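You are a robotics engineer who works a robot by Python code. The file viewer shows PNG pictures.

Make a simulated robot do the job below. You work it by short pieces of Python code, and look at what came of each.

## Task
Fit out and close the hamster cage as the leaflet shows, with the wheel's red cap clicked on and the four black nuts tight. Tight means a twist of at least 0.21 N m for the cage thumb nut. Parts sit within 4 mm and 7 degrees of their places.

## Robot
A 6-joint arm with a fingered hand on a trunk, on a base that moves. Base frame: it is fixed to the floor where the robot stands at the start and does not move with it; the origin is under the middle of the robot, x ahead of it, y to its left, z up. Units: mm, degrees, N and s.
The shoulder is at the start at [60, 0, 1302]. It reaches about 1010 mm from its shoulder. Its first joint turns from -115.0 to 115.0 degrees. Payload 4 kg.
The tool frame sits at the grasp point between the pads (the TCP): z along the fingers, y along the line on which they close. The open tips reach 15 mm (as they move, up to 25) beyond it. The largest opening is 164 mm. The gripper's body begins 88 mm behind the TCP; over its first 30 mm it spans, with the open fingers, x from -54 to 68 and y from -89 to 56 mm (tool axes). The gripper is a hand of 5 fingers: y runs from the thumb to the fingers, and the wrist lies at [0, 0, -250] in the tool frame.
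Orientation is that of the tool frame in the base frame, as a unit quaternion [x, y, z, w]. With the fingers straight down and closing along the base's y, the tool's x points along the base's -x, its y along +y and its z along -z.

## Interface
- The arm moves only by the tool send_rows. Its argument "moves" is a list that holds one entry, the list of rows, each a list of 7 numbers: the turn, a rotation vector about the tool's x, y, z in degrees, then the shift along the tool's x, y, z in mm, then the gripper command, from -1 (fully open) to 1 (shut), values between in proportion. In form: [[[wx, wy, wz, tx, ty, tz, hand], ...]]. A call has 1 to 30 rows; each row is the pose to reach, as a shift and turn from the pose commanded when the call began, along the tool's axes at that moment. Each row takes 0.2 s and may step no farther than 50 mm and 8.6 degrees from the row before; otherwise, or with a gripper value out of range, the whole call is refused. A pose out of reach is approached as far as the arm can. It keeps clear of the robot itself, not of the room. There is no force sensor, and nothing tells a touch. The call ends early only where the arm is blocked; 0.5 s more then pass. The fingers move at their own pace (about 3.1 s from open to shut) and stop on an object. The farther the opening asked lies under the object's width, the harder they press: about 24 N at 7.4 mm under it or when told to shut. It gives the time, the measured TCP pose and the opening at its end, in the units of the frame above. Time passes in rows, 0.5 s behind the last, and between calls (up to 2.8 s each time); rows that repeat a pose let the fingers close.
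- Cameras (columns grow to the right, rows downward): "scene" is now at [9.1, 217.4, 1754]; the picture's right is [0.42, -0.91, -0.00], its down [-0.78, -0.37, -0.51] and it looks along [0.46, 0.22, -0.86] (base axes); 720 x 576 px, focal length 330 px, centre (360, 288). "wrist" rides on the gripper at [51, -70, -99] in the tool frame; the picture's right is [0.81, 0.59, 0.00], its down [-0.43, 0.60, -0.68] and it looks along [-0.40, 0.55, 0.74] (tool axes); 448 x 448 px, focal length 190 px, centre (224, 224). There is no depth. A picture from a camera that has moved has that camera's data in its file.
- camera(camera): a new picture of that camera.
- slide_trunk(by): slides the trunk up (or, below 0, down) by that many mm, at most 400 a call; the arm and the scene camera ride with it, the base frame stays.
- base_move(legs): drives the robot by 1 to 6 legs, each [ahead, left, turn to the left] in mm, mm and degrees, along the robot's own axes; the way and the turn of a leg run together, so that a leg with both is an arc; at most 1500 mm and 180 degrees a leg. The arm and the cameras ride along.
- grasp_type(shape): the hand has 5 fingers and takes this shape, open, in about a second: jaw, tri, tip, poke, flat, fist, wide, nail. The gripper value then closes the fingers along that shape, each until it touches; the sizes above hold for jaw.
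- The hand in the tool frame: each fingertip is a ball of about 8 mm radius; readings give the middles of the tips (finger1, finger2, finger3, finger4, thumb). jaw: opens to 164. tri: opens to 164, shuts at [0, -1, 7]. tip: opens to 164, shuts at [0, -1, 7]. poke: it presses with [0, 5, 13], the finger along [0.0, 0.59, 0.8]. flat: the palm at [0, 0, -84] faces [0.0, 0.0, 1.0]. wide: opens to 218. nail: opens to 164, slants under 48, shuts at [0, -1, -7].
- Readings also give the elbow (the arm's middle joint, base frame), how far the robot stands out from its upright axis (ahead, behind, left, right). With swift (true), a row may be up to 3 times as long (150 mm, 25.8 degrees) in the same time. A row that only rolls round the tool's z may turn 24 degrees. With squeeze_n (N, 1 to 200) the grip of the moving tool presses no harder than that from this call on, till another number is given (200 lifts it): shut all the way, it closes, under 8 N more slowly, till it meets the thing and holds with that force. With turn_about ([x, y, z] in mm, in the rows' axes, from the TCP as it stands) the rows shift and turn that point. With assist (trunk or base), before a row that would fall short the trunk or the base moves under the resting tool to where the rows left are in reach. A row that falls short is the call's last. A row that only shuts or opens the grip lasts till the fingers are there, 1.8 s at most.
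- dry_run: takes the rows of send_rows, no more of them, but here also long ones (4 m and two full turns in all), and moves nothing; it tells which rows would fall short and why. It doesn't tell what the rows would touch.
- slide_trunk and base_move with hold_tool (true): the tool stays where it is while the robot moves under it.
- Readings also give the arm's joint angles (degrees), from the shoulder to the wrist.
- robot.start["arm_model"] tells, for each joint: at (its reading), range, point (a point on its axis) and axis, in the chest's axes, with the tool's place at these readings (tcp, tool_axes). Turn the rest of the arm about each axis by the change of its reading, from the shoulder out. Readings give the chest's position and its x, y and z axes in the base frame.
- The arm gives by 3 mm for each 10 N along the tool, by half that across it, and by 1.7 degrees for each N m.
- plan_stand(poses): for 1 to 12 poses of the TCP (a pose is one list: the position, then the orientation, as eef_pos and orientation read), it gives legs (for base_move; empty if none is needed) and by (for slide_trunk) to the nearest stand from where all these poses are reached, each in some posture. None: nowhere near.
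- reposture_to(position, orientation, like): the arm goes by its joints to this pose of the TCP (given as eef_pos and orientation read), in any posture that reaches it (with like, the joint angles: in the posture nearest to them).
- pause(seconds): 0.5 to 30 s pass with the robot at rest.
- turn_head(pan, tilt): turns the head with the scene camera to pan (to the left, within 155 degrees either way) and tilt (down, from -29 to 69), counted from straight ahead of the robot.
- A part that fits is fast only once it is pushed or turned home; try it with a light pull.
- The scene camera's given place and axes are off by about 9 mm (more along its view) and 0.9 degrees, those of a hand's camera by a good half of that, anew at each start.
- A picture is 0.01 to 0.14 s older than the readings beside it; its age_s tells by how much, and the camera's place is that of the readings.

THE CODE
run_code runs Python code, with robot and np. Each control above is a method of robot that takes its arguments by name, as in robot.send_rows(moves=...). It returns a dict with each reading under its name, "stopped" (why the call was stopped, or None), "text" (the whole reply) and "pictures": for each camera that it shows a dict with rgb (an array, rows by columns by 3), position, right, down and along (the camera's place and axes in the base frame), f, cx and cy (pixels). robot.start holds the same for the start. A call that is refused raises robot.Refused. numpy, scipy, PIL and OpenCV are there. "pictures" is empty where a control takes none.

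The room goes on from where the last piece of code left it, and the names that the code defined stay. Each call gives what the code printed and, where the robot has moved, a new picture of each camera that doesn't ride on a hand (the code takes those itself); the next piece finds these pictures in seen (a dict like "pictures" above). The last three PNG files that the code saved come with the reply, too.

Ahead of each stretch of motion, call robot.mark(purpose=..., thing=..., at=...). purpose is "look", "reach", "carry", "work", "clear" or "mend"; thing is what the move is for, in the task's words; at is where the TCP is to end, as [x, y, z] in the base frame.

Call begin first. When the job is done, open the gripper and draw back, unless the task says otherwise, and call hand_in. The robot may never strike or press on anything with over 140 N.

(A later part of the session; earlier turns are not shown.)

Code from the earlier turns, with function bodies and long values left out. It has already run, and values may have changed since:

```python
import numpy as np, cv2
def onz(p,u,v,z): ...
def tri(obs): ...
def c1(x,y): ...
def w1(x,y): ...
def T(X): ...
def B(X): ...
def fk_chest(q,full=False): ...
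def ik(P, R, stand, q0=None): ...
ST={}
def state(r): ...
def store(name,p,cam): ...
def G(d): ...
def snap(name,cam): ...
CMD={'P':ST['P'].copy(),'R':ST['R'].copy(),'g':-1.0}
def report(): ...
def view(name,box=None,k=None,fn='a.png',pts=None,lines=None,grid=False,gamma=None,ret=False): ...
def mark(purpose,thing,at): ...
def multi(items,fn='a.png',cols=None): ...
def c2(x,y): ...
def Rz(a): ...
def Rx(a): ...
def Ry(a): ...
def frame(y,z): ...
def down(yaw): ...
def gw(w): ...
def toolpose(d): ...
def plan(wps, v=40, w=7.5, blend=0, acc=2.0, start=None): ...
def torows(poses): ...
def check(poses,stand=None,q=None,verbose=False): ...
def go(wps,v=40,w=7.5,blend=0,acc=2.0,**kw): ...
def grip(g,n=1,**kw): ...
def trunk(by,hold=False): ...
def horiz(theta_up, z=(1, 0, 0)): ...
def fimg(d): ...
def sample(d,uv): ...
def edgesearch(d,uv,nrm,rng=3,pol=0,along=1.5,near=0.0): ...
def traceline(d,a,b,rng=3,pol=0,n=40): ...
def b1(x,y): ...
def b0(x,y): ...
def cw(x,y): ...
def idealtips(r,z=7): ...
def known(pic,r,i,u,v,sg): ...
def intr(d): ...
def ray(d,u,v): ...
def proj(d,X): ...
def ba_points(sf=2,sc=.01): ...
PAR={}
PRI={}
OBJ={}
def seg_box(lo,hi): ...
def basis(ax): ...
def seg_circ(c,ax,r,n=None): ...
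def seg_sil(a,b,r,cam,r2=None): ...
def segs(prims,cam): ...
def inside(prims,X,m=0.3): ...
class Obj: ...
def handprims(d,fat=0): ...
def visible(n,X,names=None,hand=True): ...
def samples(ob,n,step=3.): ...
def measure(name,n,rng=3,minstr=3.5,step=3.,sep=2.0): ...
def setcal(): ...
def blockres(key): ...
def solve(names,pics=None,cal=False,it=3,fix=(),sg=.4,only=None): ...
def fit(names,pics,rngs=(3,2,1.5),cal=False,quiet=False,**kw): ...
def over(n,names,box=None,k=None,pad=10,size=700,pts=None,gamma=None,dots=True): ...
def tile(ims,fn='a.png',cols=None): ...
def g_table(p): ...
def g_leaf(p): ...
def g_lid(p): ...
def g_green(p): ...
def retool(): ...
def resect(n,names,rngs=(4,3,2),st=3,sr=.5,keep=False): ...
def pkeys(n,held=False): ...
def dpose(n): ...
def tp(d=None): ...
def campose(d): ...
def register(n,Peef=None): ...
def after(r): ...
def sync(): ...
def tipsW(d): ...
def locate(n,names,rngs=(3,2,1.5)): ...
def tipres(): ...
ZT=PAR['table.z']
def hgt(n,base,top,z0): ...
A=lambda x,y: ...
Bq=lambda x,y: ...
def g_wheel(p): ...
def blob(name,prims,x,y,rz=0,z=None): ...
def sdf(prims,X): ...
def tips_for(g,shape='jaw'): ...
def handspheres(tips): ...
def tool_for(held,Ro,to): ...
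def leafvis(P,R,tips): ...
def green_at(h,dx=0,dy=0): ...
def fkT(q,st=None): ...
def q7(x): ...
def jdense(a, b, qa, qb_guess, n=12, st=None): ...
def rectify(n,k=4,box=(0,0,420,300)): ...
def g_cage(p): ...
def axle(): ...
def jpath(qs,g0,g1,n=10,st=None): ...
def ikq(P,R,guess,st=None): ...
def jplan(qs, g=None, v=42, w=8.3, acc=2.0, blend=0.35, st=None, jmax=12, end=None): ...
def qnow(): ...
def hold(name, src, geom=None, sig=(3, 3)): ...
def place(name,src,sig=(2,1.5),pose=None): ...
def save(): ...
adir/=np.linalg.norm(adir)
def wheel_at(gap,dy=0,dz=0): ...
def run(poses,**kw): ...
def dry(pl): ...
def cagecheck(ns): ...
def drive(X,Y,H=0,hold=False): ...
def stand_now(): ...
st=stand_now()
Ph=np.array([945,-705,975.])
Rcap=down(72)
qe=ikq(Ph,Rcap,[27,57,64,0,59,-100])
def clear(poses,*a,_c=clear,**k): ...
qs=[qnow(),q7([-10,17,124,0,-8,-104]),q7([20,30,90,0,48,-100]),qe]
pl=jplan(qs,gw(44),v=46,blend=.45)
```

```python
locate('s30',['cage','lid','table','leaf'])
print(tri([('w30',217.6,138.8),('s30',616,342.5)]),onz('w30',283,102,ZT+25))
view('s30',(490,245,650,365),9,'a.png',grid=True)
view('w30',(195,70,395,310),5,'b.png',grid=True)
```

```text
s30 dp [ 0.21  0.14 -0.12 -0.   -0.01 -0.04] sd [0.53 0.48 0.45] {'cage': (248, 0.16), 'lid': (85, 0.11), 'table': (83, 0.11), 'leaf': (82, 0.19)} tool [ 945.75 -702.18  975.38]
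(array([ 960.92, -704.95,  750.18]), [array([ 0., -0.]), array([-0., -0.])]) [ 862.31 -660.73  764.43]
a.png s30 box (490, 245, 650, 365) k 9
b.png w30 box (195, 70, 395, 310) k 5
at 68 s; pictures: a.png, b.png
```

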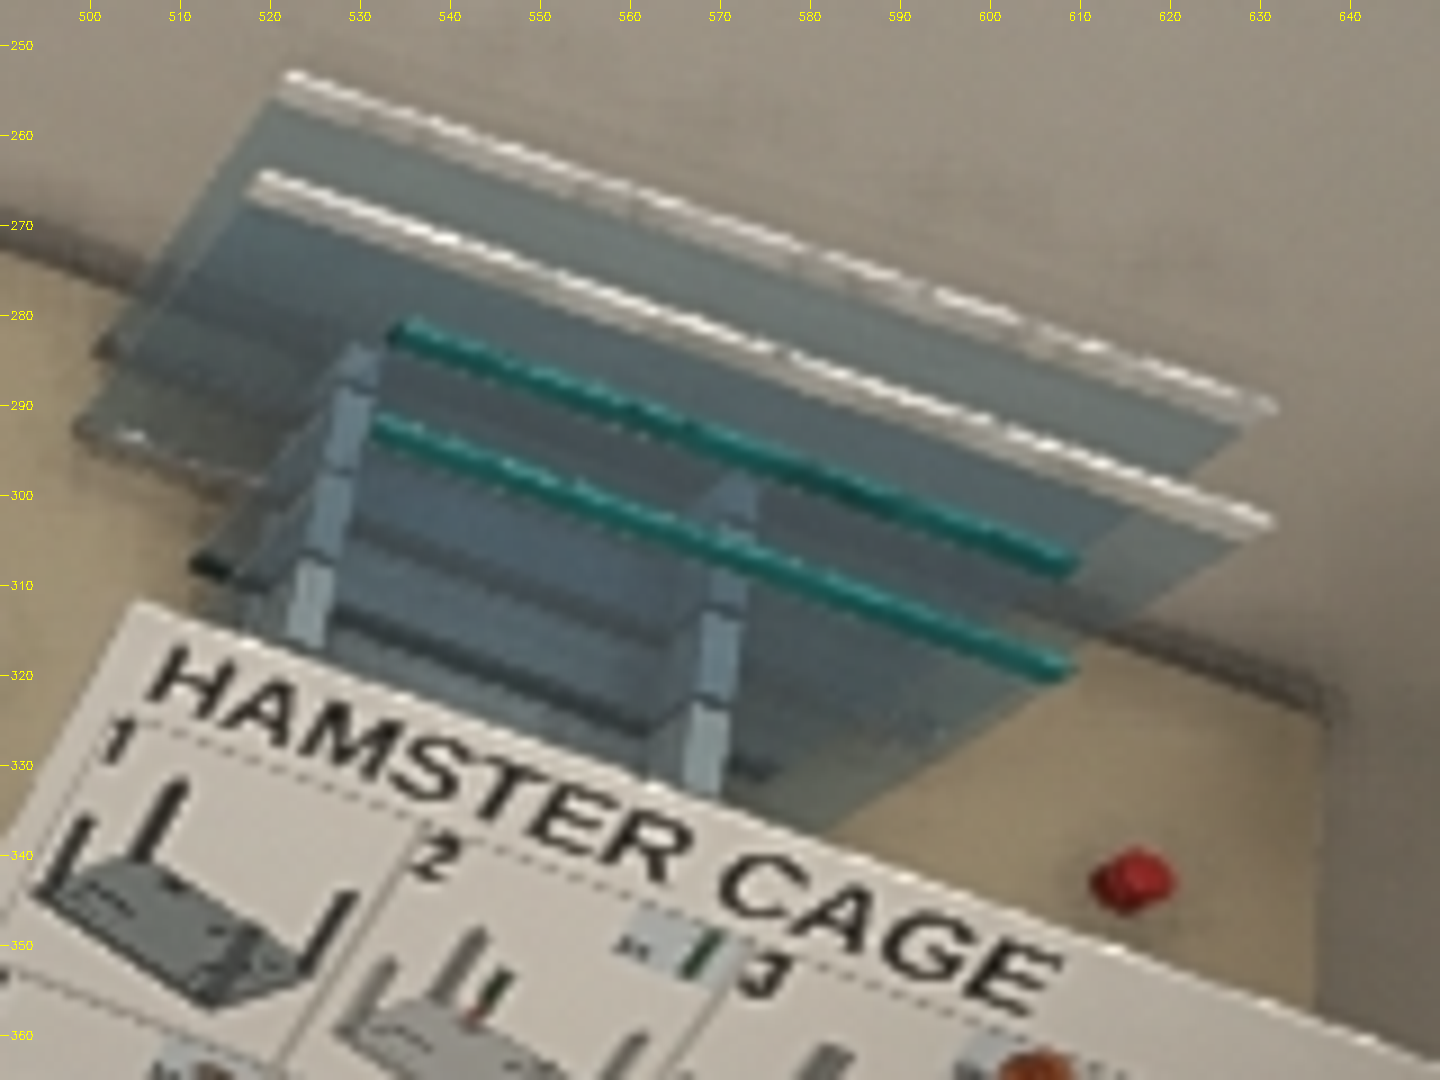

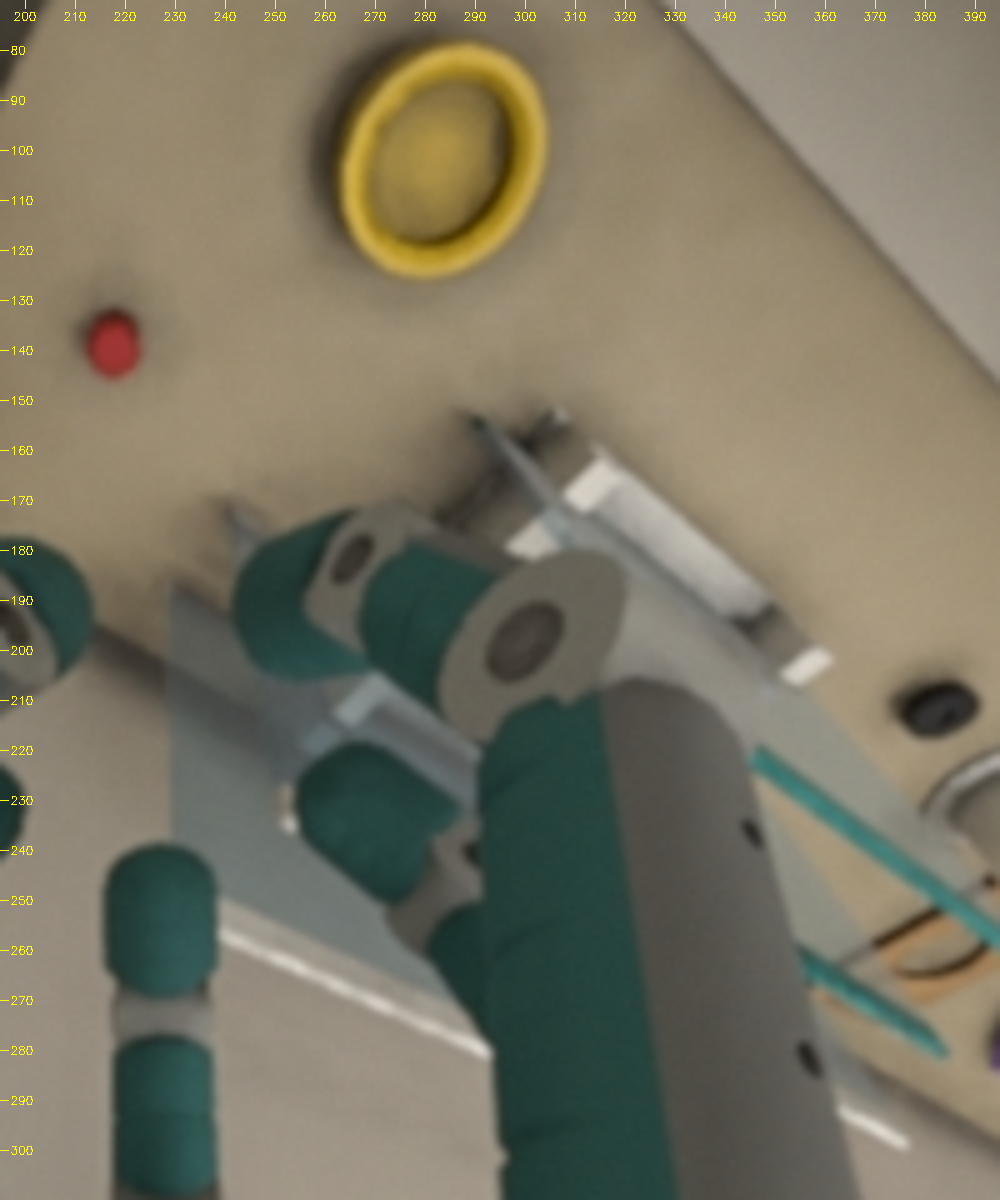

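```python
Cq=lambda x,y:(490+x/9,245+y/9)
for nm,a,b in [('L1 left',Bq(748,124),Cq(288,75)),('L1 right',Bq(1244,50),Cq(1278,406)),('L2 left',Bq(778,177),Cq(260,176)),('L2 right',Bq(1284,100),Cq(1276,521)),('S1 left',Bq(892,210),Cq(403,320)),('S1 right',Bq(1234,158),Cq(1080,560)),('S2 left',Bq(922,257),Cq(378,418)),('S2 right',Bq(1270,204),Cq(1076,665))]:
    X,r_=tri([('s7',*a),('s30',*b)]);print(nm,X,np.ravel(r_))
def g_panel(p): # origin: middle of the top edge
    return [('sbox',(-p.t/2,-p.w/2,-p.h),(p.t/2,p.w/2,0)),('line',(0,-p.w/2,-8),(0,-p.w/2,-p.h+8)),('line',(0,p.w/2,-8),(0,p.w/2,-p.h+8))]
def g_cap(p): return [('cyl',(0,0,0),(0,0,p.h),p.r)]
Obj('cap',g_cap,dict(x=(961,5),y=(-705,5),z='table.z',r=(8,2),h=(18,4)),pics=[0,999])
fit(['cap'],['w30','s30'],(2,1.5),fix=('table.z',))
def g_bowl(p): return [('tube',(0,0,p.h-3),(0,0,p.h),p.r,p.r-p.t),('scyl',(0,0,0),(0,0,p.h-3),p.r-4)]
Obj('bowl',g_bowl,dict(x=(862,5),y=(-661,5),z='table.z',r=(29,3),t=(5,2),h=(22,0)),pics=[0,999])
fit(['bowl'],['w30'],(3,2,1.5),fix=('table.z',))
tile([over('w30',['cap']),over('s30',['cap']),over('w30',['bowl'])])
```

```text
L1 left [1021.14 -341.25  913.94] [ 0.   0.1 -0.  -0.1]
L1 right [1027.68 -639.71  911.74] [-0. -0.  0.  0.]
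L2 left [ 977.57 -341.55  912.79] [-0. -0.  0.  0.]
L2 right [ 986.08 -642.82  908.86] [-0.1 -0.2  0.   0.2]
S1 left [ 945.9  -394.15  907.86] [-0.1 -0.1  0.   0.1]
S1 right [ 945.36 -590.26  909.74] [-0.2 -0.2  0.1  0.4]
S2 left [ 905.45 -393.06  909.62] [-0.  -0.   0.   0.1]
S2 right [ 909.73 -593.32  907.17] [-0.3 -0.3  0.1  0.5]
cap {'x': '961.04+-0.31', 'y': '-704.99+-0.28', 'z': np.float64(740.09), 'r': '8.49+-0.19', 'h': '16.35+-0.86'}
cap     {'w30': (18, 0.26), 's30': (11, 0.36)}
bowl {'x': '861.62+-0.27', 'y': '-659.39+-0.31', 'z': np.float64(740.09), 'r': '27.77+-0.26', 't': '1.98+-0.33'}
bowl     {'w30': (76, 0.74)}
a.png [(496, 544), (464, 432), (600, 660)]
at 68 s; pictures: a.png
```

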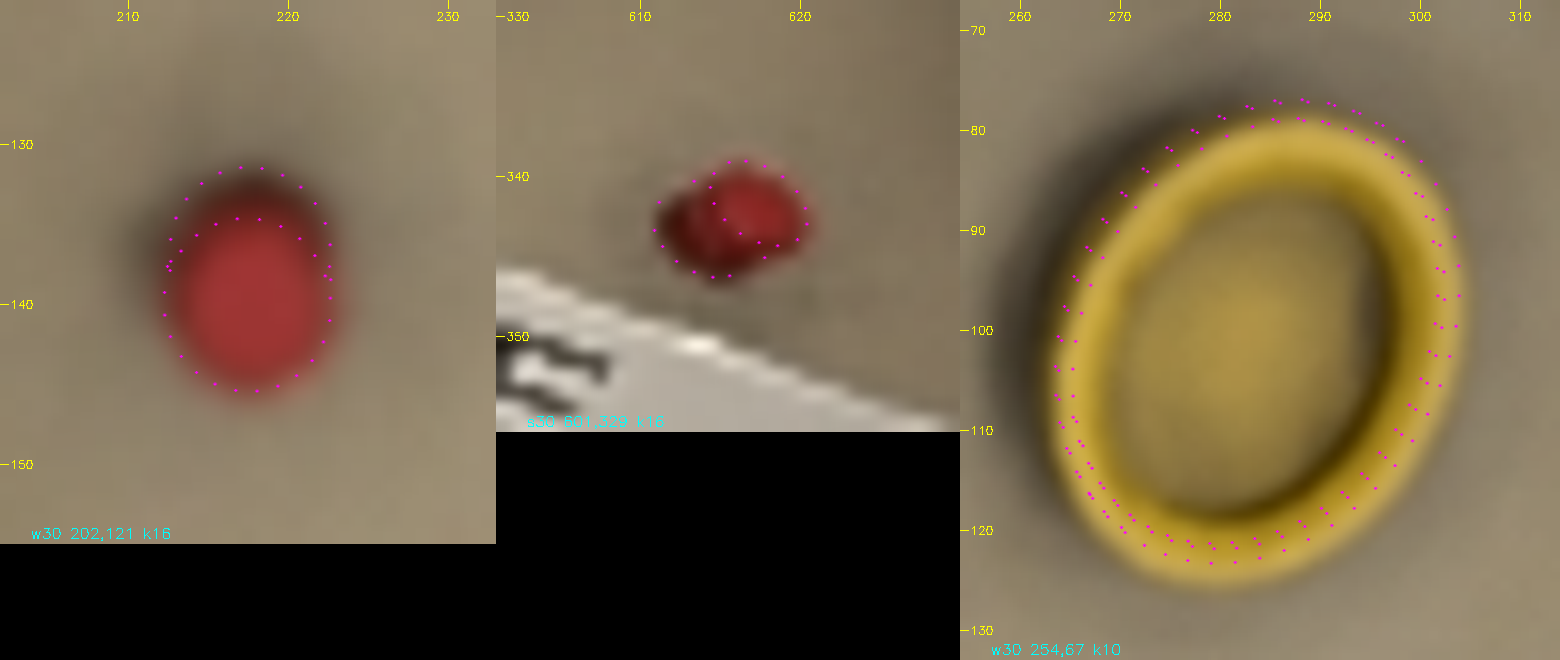

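```python
del OBJ['rackB']
for nm,x,y,w,rz in[('L1',1024.4,-490.5,299,1.2),('L2',981.8,-492,299,1.4),('S1',945.6,-492.2,198,.6),('S2',907.6,-493,198,1.1)]:
    Obj(nm,g_panel,dict(x=(x,3),y=(y,3),z=(911,3),rz=(rz,1),ry=(0,2),w=(w,2),h=(168,0),t=(4,0)),pics=[0,999])
blob('rack',[('sbox',(-80,-62,0),(80,62,50))],965,-492,1)
sync();Pc=OBJ['cap'].W([0,0,0])
pl=plan([(Pc+[-6,-6,130],Rcap,gw(40)),(Pc+[0,0,52],Rcap,gw(40),.7)],v=36,blend=.7);check(pl)
clear(pl+[(Pc+[0,0,18],Rcap,gw(40))],skip=('cap','table'));dry(pl)
n=run(pl);locate(n,['table'])
fit(['cap'],['w30','s30','w%d'%n],(3,2,1.5),fix=('table.z',),pp=['w%d'%n])
tile([over('w%d'%n,['cap','table','L1','L2'],(100,60,400,320),4)])
```

```text
9 rows; max err 0.0 qmin [ 26.33  60.72  39.95  -0.05  54.67 -99.72] qmax [ 26.92  85.26  60.05  -0.04  59.38 -98.99] max step 4.260649187980491 end [ 26.33  85.26  39.95  -0.05  54.84 -98.99]
clear: L2/palm 21.5@9
dry: ['every row is in reach']
pic 31 t 70.1 stopped None P [ 960.12 -706.51  789.49] err [-0.92 -1.52 -2.6 ] rot err [-0.    0.19 -0.04] w 41.1 q [ 26.7  84.8   0.   40.5   0.   54.6 -99.1] chest [ 272.29 -382.62 1252.  ]
w31 dp [-0.    0.06 -0.    0.   -0.   -0.  ] sd [0.6  0.31 0.6 ] {'table': (11, 0.19)} tool [ 960.12 -706.44  789.48]
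cap {'x': '961.11+-0.28', 'y': '-705.59+-0.28', 'z': np.float64(740.09), 'r': '8.31+-0.13', 'h': '15.44+-0.47'}
cap     {'w30': (18, 0.53), 's30': (10, 0.24), 'w31': (21, 0.15)}
a.png [(1200, 1040)]
at 70 s; pictures: scene, a.png
```

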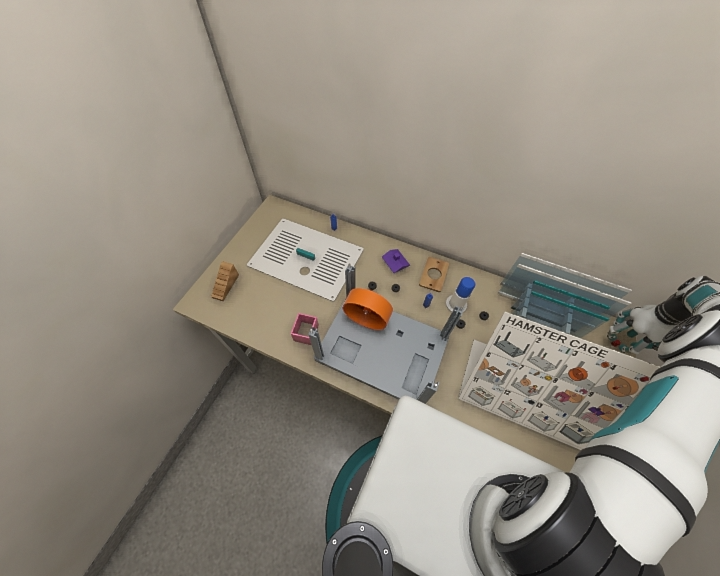

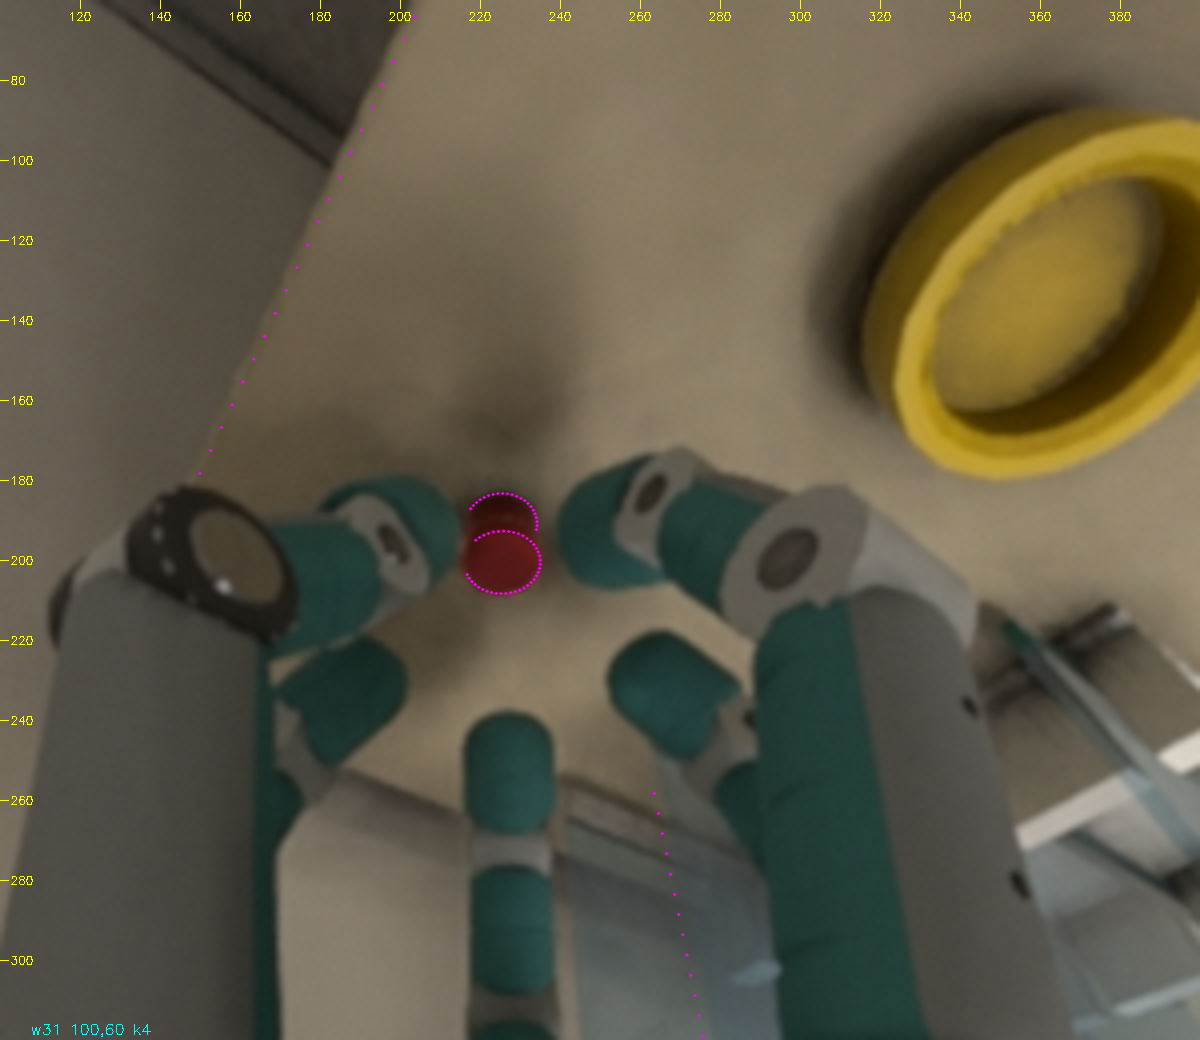

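```python
sync();Pc=OBJ['cap'].W([0,0,0])
n=go([(Pc+[0,0,17],Rcap,gw(36))],v=14,acc=1.5)
locate(n,['table','cap']);print(tp()[0]-Pc)
tile([over('w%d'%n,['cap'],(160,170,300,280),6)])
```

```text
pic 32 t 71.5 stopped None P [ 963.72 -706.32  759.46] err [ 2.61 -0.73  2.37] rot err [ 0.01  0.16 -0.13] w 35.6 q [ 26.6  92.    0.   31.4   0.   56.6 -99.1] chest [ 272.29 -382.62 1252.  ]
w32 dp [ 0.23  0.99 -1.4   0.01 -0.   -0.03] sd [0.23 0.09 0.33] {'table': (28, 0.14), 'cap': (22, 0.43)} tool [ 963.95 -705.33  758.06]
[ 2.83  0.26 17.97]
a.png [(840, 660)]
at 72 s; pictures: scene, a.png
```

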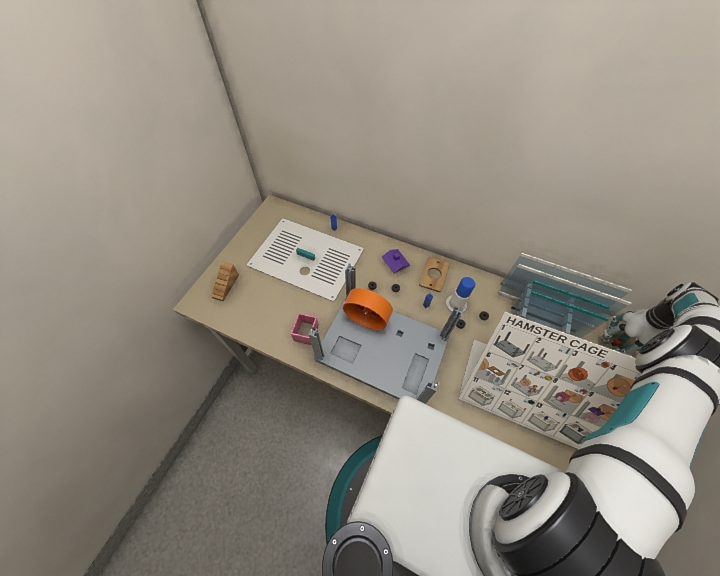

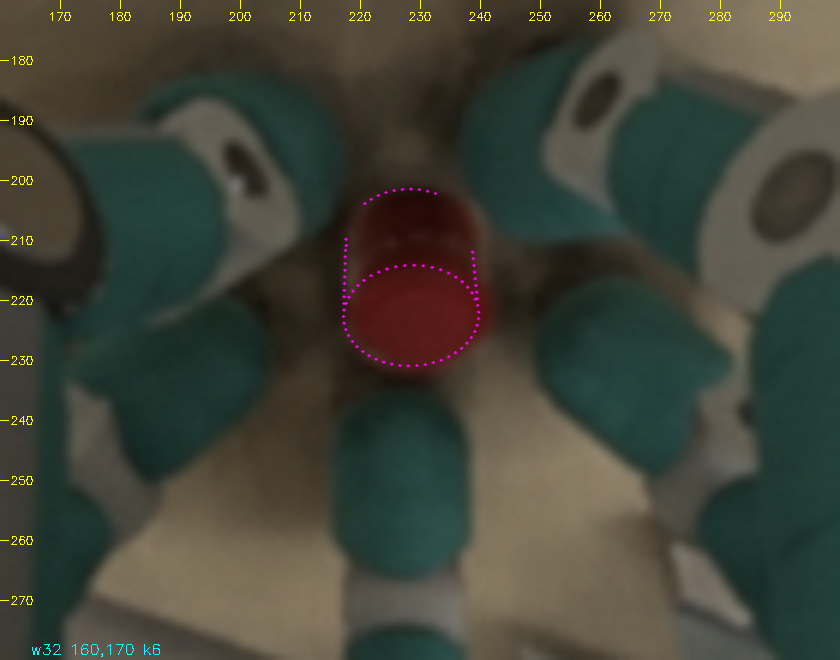

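```python
sync();P0=CMD['P']+[-3,0.2,-1]
n=run([(P0,Rcap,gw(32)),(P0,Rcap,gw(28)),(P0,Rcap,1),(P0,Rcap,1),(P0,Rcap,1),(P0,Rcap,1)],squeeze_n=30)
print(ST['tips']);locate(n,['table']);hold('capH','cap',sig=(3,3))
PAR['capH.x']=PAR['capH.y']=PRI['capH.x']=PRI['capH.y']=0
tile([over('w%d'%n,['capH'],(160,170,300,280),6,gamma=.7)])
```

```text
pic 33 t 74.6 stopped None P [ 961.02 -706.4   758.45] err [ 0.07 -1.27  1.39] rot err [ 0.29 -0.19 -0.1 ] w 14.4 q [ 26.8  90.5   0.   34.4   0.5  54.8 -99.5] chest [ 272.29 -382.62 1252.  ]
[[  9.   -3.4   0.7]
 [ 11.9  14.6   5.4]
 [-11.6  14.1   3.6]
 [ -9.2  -1.9   0.9]
 [ -0.1  -6.1   3.7]]
w33 dp [ 0.  -0.1  0.  -0.   0.   0. ] sd [0.6  0.28 0.6 ] {'table': (14, 0.18)} tool [ 961.02 -706.51  758.45]
a.png [(840, 660)]
at 75 s; pictures: scene, a.png
```

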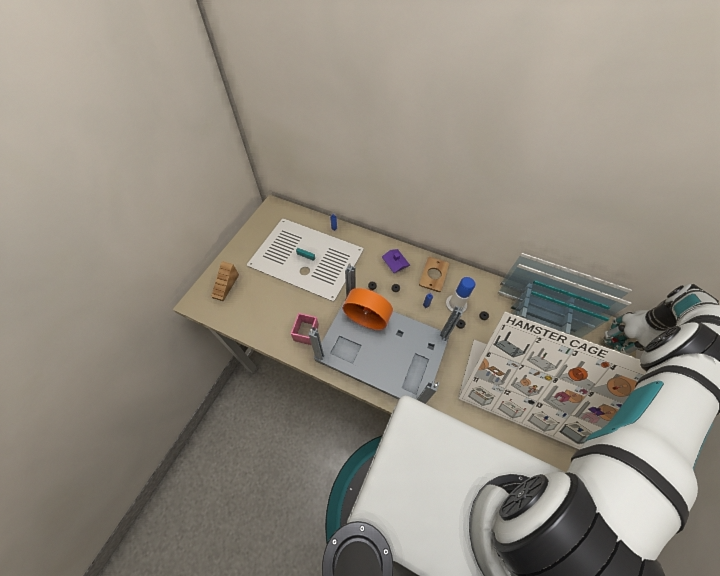

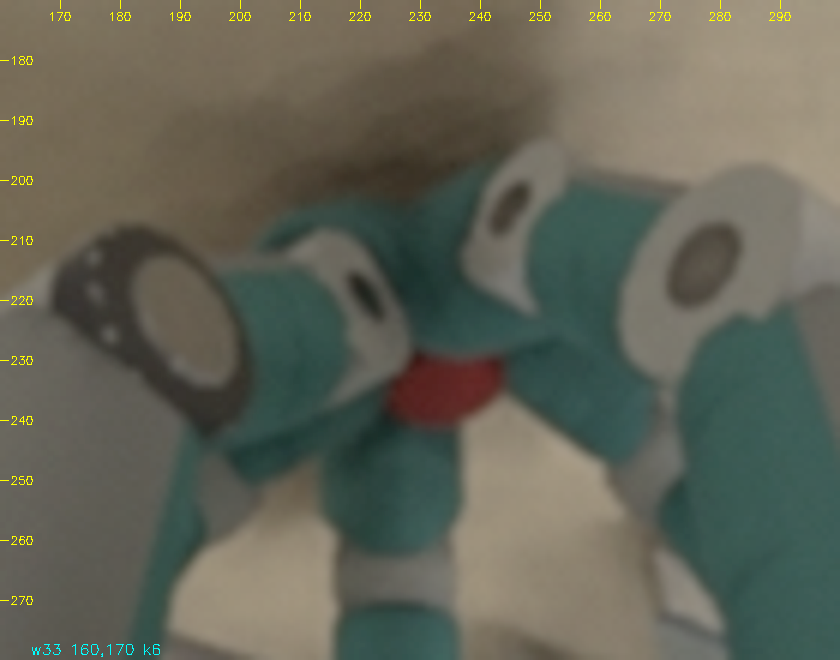

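```python
P_,R_=tp()
for z in (754,756,758,760): print(z,R_.T@(onz('w33',234,234.3,z)-P_))
X=onz('w33',234,234.3,756.2);t=R_.T@(X-P_)
PAR['capH.x'],PAR['capH.y']=t[0],t[1]
d=G('w33');c=over('w33',['capH'],(205,205,265,260),14,gamma=.7,dots=False)
o=OBJ['capH'];S=seg_circ((0,0,16.1),(0,0,1),8.5)
for a,b in S:
    u=proj('w33',o.W(a));cv2.circle(c,(int((u[0]-205)*14),int((u[1]-205)*14)),1,(255,255,0),-1)
tile([c,over('s33',['capH'],(595,305,655,360),14,dots=False),over('w32',['cap'],(200,190,260,245),14,gamma=.55,dots=False)])
```

```text
754 [-2.01 12.85  4.53]
756 [-0.92 11.11  2.52]
758 [0.17 9.38 0.51]
760 [ 1.25  7.65 -1.51]
a.png [(840, 770), (840, 770), (840, 770)]
at 75 s; pictures: none, as the robot has not moved
```

View /workdir/runs/start0/a.png

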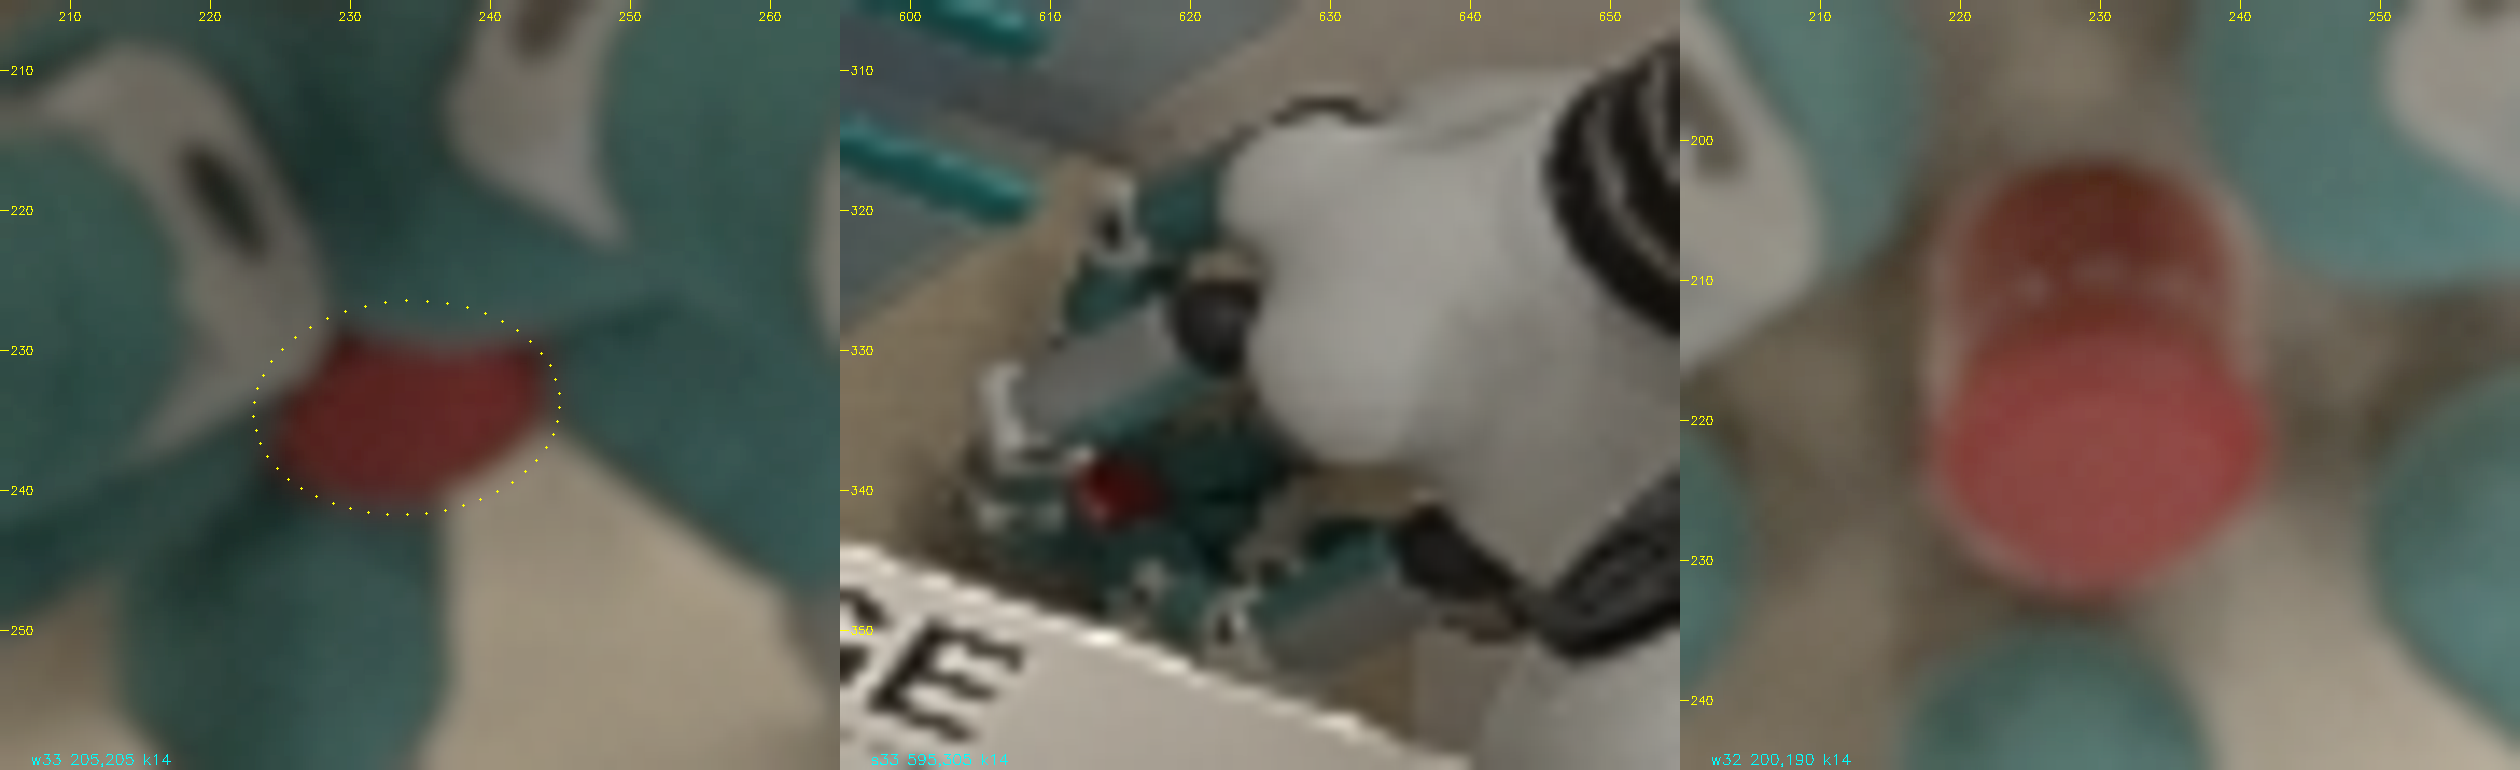

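```python
mark('mend','red cap',CMD['P'])
OBJ['capH'].pics='off';del OBJ['capH'];OBJ['cap'].pics=[0,32]
n=run([(CMD['P'],CMD['R'],gw(w_)) for w_ in(12,18,26,34,40,42)])
print(ST['tips']);locate(n,['table'])
tile([over('w%d'%n,['table'],(160,170,300,280),6,gamma=.7),over('s%d'%n,['table'],(595,305,655,360),12,dots=False)])
```

```text
pic 34 t 76.9 stopped None P [ 961.02 -706.4   758.55] err [ 0.07 -1.27  1.49] rot err [ 0.29 -0.19 -0.09] w 42.3 q [ 26.8  90.5   0.   34.4   0.5  54.8 -99.5] chest [ 272.29 -382.62 1252.  ]
[[ 26.9  -8.9   7.2]
 [ 17.9  24.8   6.7]
 [-17.4  23.8   7. ]
 [-28.1  -8.9   6. ]
 [ -0.2 -29.2   5.9]]
w34 dp [ 0.   -0.09  0.   -0.    0.    0.  ] sd [0.6  0.29 0.6 ] {'table': (11, 0.2)} tool [ 961.02 -706.5   758.55]
a.png [(840, 660), (720, 660)]
at 77 s; pictures: scene, a.png
```

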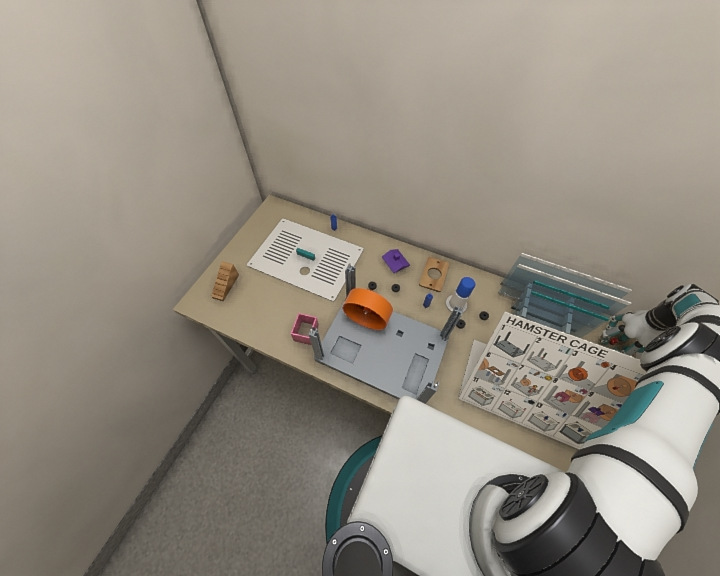

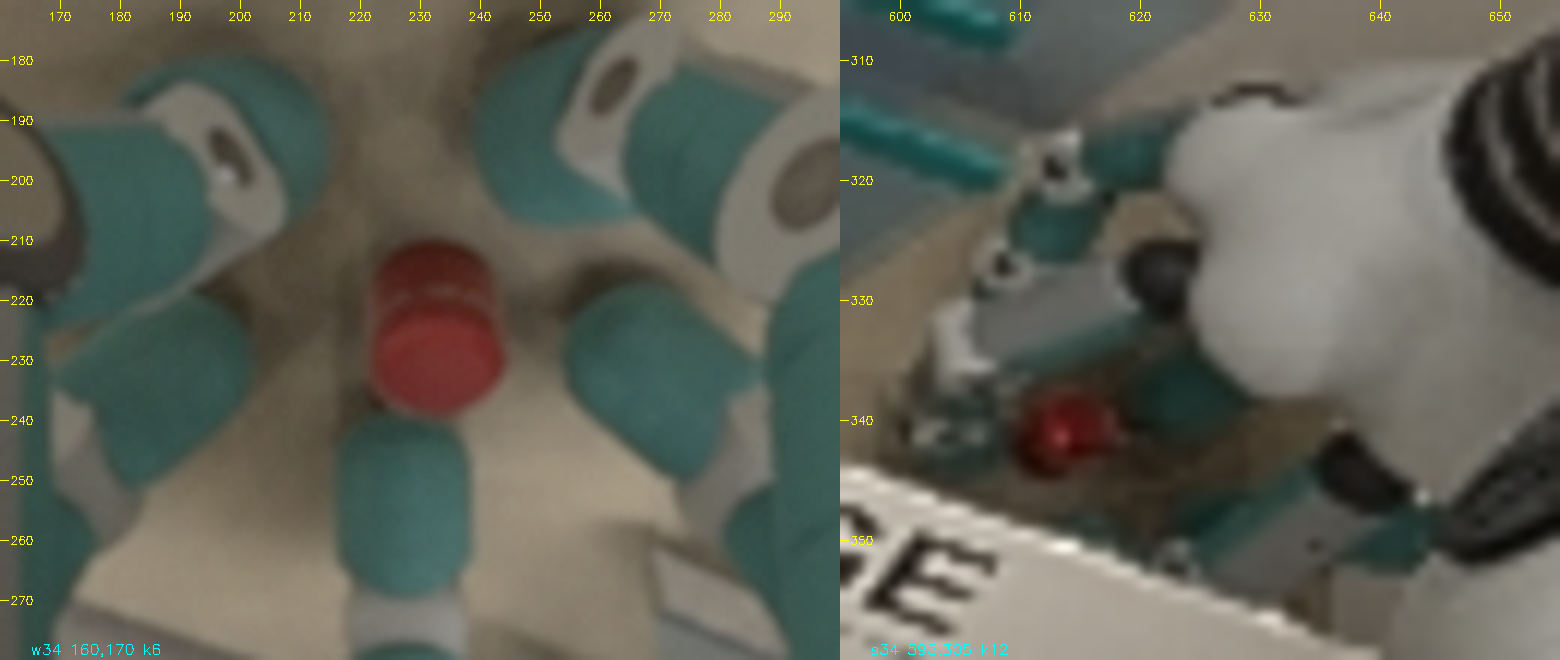

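```python
X=onz('w34',233,230.5,756)
Obj('cap2',g_cap,dict(x=(X[0],3),y=(X[1],3),z='table.z',r=(8.3,1),h=(16,1.5)),pics=[34,999])
fit(['cap2'],['w34'],(2,1.5),fix=('table.z',))
sync();Pc=OBJ['cap2'].W([0,0,0]);print(Pc-CMD['P'])
P0=Pc+[0,0,16.5]
n=run(plan([(P0,Rcap,gw(34))],v=5,acc=1)+[(P0,Rcap,gw(w_)) for w_ in(28,24)],squeeze_n=12)
print(ST['tips']);locate(n,['cap2','table']);print(tp()[0]-Pc)
tile([over('w%d'%n,['cap2'],(160,170,300,280),6,gamma=.7)])
```

```text
cap2 {'x': '963.59+-0.24', 'y': '-698.72+-0.20', 'z': np.float64(740.09), 'r': '8.73+-0.14', 'h': '15.91+-0.36'}
cap2     {'w34': (33, 0.21)}
[  2.58   7.77 -18.46]
pic 35 t 79.2 stopped None P [ 962.57 -697.61  756.14] err [-1.03  1.12 -0.45] rot err [-0.17 -0.35 -0.17] w 25.3 q [ 26.1  89.9   0.   36.    0.1  53.5 -98.6] chest [ 272.27 -382.48 1252.  ]
[[ 13.   -4.8   3.9]
 [  8.4  11.1   3.2]
 [ -9.4  12.5   2.7]
 [-15.4  -5.5   4.3]
 [  0.  -15.8   3.9]]
w35 dp [-0.01  0.73 -0.1   0.   -0.   -0.  ] sd [0.6  0.14 0.6 ] {'table': (35, 0.23)} tool [ 962.55 -696.88  756.04]
[-1.04  1.84 15.96]
a.png [(840, 660)]
at 79 s; pictures: scene, a.png
```

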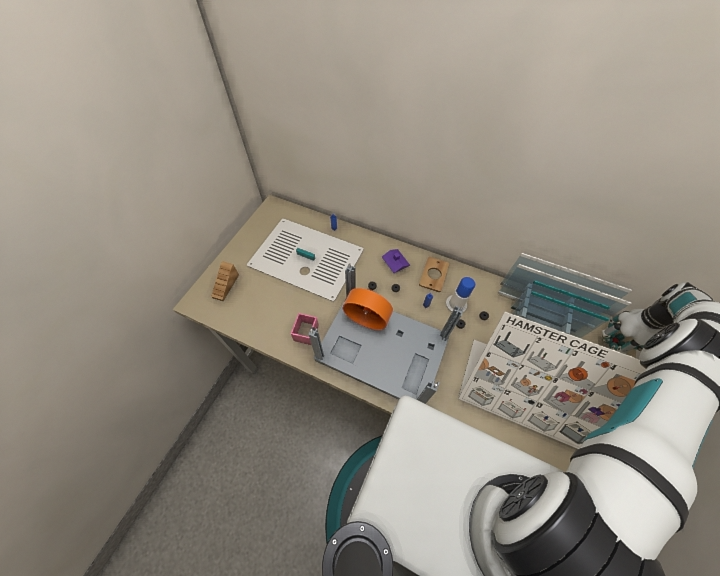

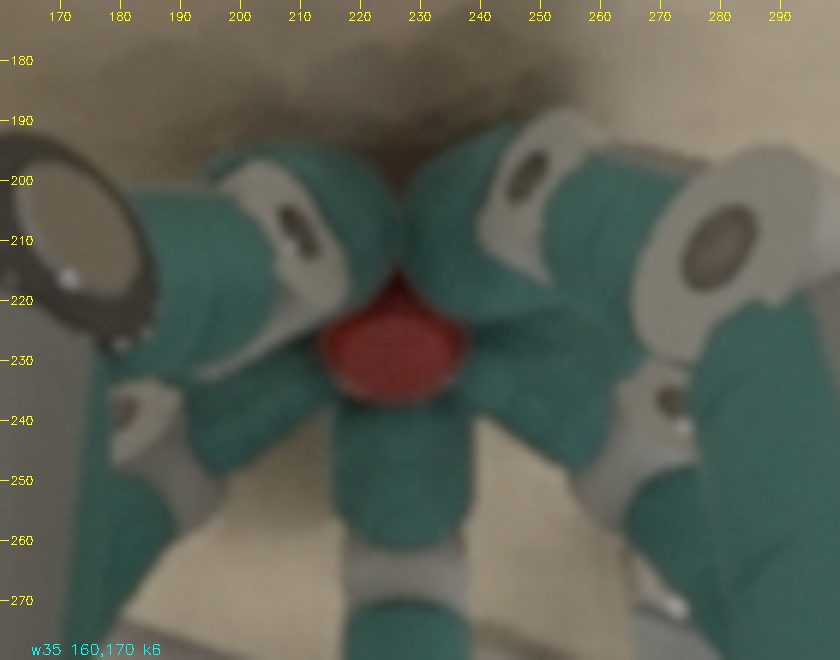

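```python
P0=CMD['P']+[0,0,-1.5]
n=run([(P0,Rcap,gw(24)),(P0,Rcap,gw(19)),(P0,Rcap,gw(19)),(P0,Rcap,gw(19))],squeeze_n=14)
print(ST['tips'])
tile([over('w%d'%n,['cap2'],(160,170,300,280),6,gamma=.7)])
```

```text
pic 36 t 80.1 stopped None P [ 962.35 -697.56  755.84] err [-1.25  1.16  0.75] rot err [-0.17 -0.35 -0.17] w 25.4 q [ 26.1  89.9   0.   36.    0.1  53.5 -98.6] chest [ 272.27 -382.48 1252.  ]
[[ 13.3  -4.2   3.2]
 [  7.5  10.6   3. ]
 [ -8.5  11.1   3. ]
 [-14.3  -4.8   4.5]
 [  0.  -15.8   3.9]]
a.png [(840, 660)]
at 80 s; pictures: scene, a.png
```

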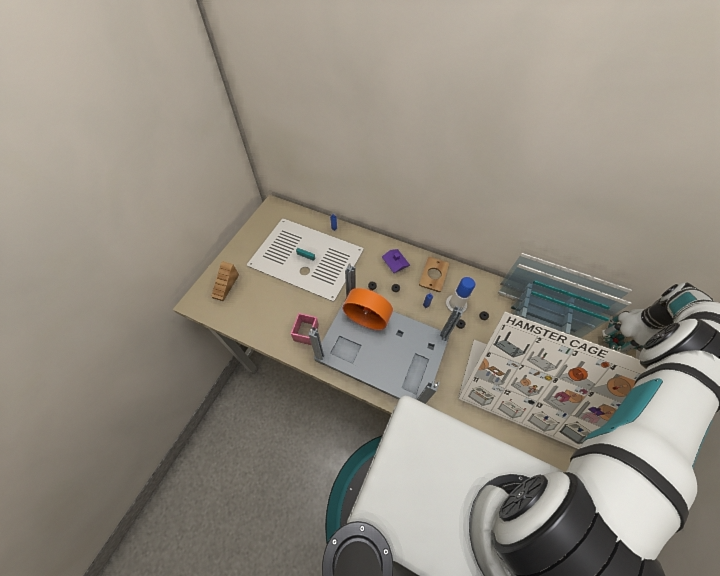

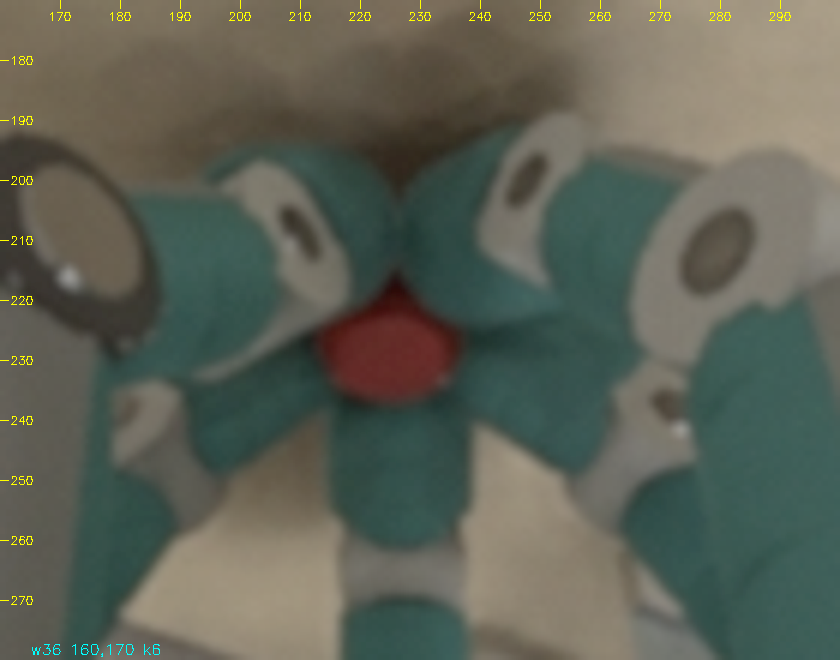

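```python
P_,R_=tp();print('top centre in tool',R_.T@(onz('w36',225,228.6,756.1)-P_))
hold('capH','cap2',sig=(1.5,2))
mark('carry','red cap',[672,0,843]);sync();P0=CMD['P'].copy()
pl=plan([(P0+[0,-2,20],None,None,.5),(P0+[-8,-10,190],None,None),(P0+[-40,0,330],None,None)],v=44,blend=1);check(pl)
clear(pl[2:],'capH',ST['tips'],skip=('cap','cap2'));dry(pl)
n=run(pl);print(ST['tips'])
tile([over('w%d'%n,['capH'],(190,195,260,260),10,gamma=.7)])
```

```text
top centre in tool [-1.34 -0.2  -0.25]
11 rows; max err 0.0 qmin [ 25.78  46.74  35.9   -0.05  53.44 -99.77] qmax [ 27.25  89.85  67.51  -0.04  65.42 -98.28] max step 5.709288080348536 end [ 27.25  46.74  67.51  -0.04  65.42 -99.77]
clear: L2/palm 17.5@0, L2/k3 22.4@0, L2/f3 24.6@0
dry: ['every row is in reach']
pic 37 t 83.5 stopped None P [ 920.06 -698.13 1084.11] err [-2.29 -0.57 -1.73] rot err [-0.13 -0.12  0.07] w 25.3 q [  27.7   46.1    0.    68.5    0.1   64.8 -100.2] chest [ 271.85 -382.53 1252.  ]
[[ 13.3  -4.2   3.2]
 [  7.5   9.8   3.1]
 [ -8.5  11.1   3. ]
 [-14.3  -4.8   4.5]
 [ -0.6 -15.    4.3]]
a.png [(700, 650)]
at 84 s; pictures: scene, a.png
```

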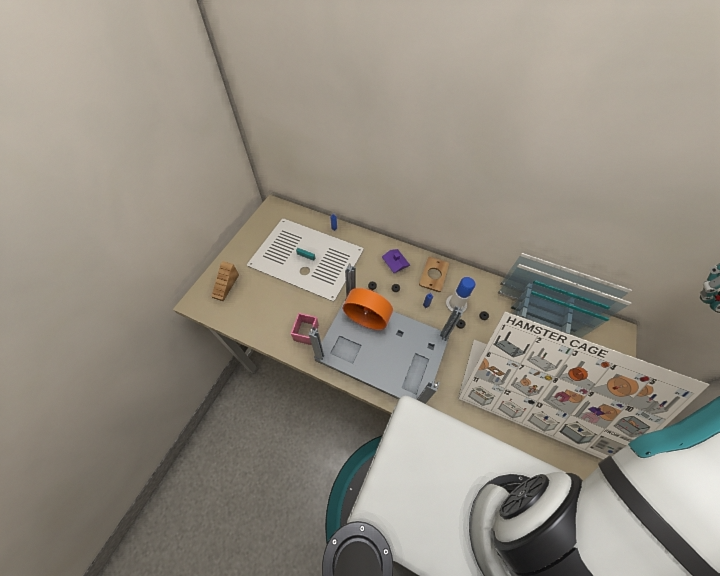

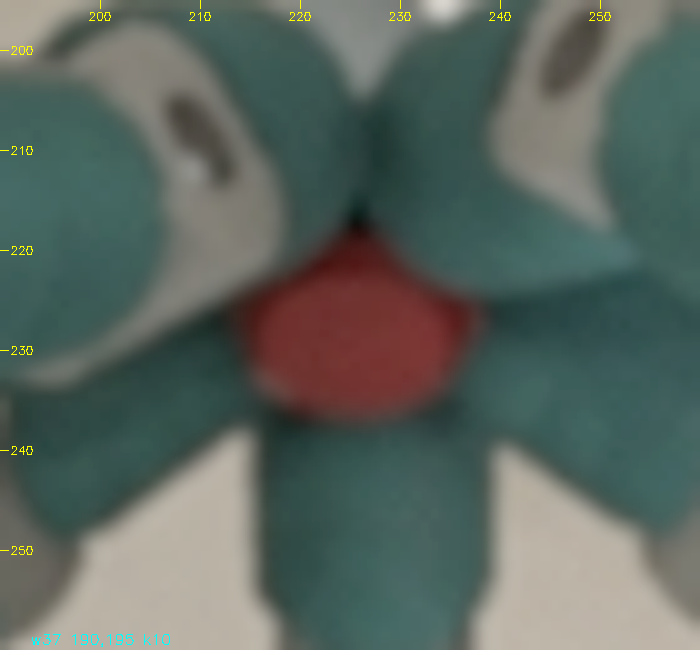

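```python
n=drive(30,-90,0);locate('s%d'%n,['cage','lid','table'],(4,3,2))
Rcp=horiz(198,adir);st=stand_now()
for z in(950,920,900): print(z,ikq([635,-14,848],Rcp,[-15,30,135,5,-75,-108],st[:3]+(z,)),ikq([678,0,843],Rcp,[-15,30,135,5,-75,-108],st[:3]+(z,)))
```

```text
leg [-241.2  292.3    0.7]
pic 38 t 86.5 stopped None P [ 688.28 -384.5  1084.4 ] err [-234.07  313.06   -1.44] rot err [-0.08 -0.15  1.77] w 25.4 q [  27.7   46.     0.    68.6    0.1   64.8 -100.1] chest [  30.88  -88.19 1250.8 ]
base [ 27.91 -89.  ] 1.2999999999999972
s38 dp [-0.11 -0.36  0.66 -0.01 -0.03 -0.  ] sd [0.55 0.62 0.55] {'cage': (314, 0.17), 'lid': (86, 0.06), 'table': (94, 0.09)} tool [ 688.28 -384.5  1084.4 ]
950 [ -11.4    28.45    0.    142.68   11.34  -81.   -109.76] [ -12.09   32.02    0.    135.09   12.21  -77.13 -110.72]
920 [ -11.4    22.28    0.    144.05   11.53  -76.33 -110.72] [ -12.09   26.55    0.    136.41   12.44  -73.07 -111.63]
900 [ -11.4    18.18    0.    144.72   11.72  -72.96 -111.44] [ -12.09   22.96    0.    137.06   12.65  -70.19 -112.31]
at 86 s; pictures: scene
```

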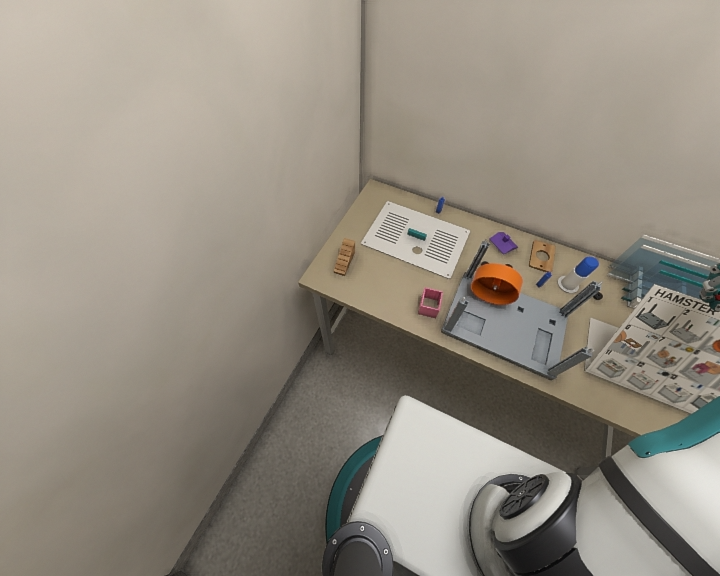

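```python
sync();qe=ikq([640,-14,848+330],Rcp,[-15,25,140,10,-75,-110]);print(qe)
qs=[qnow(),q7([10,25,118,0,0,-104]),q7([2,20,130,0,-30,-106]),qe]
for q in qs: print(fkT(q)[0])
pl=jplan(qs,v=46,blend=.45);check(pl)
if clear(pl,'capH',ST['tips'])>15 and dry(pl):
    n=run(pl)
    r=robot.turn_head(pan=-22,tilt=55);n=after(r)
    P_,R_=tp();print(clear([(P_-[0,0,z],R_,0) for z in range(0,331,15)],'capH',ST['tips'],arm=False))
```

```text
[ -11.2    22.79    0.    143.23   11.34  -76.01 -110.74]
[ 688.28 -384.5  1084.4 ]
[ 691.77 -179.31 1056.06]
[ 699.03  -94.62 1114.48]
[ 640.  -14. 1178.]
15 rows; max err 0.0 qmin [ -11.2    20.95   70.14   -0.03  -76.01 -110.74] qmax [  26.98   45.54  143.23   11.34   62.34 -100.14] max step 11.250895173752287 end [ -11.2    22.79  143.23   11.34  -76.01 -110.74]
clear: all > 25
dry: ['every row is in reach']
pic 39 t 90.4 stopped None P [ 640.    -13.61 1179.52] err [0.   0.39 1.52] rot err [-0.01  0.17 -0.29] w 25.4 q [ -11.4   22.4    0.   143.4   11.6  -75.8 -110.8] chest [  29.6   -86.12 1251.5 ]
pic 40 t 92.0 stopped None P [ 640.01  -13.61 1179.56] err [0.01 0.39 1.56] rot err [ 0.    0.18 -0.29] w 25.4 q [ -11.4   22.3    0.   143.4   11.6  -75.8 -110.8] chest [  29.6   -86.12 1251.5 ]
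clear: wheelP/held 11.2@18.5, wheelP/f3 15.7@18.5, wheelP/th 15.7@19, wheelP/f4 15.8@19.5, wheelP/f2 15.9@17, wheelP/f1 16.0@17.5, stand/held 22.3@22, cage/palm 24.6@17.5
11.2
at 92 s; pictures: scene
```

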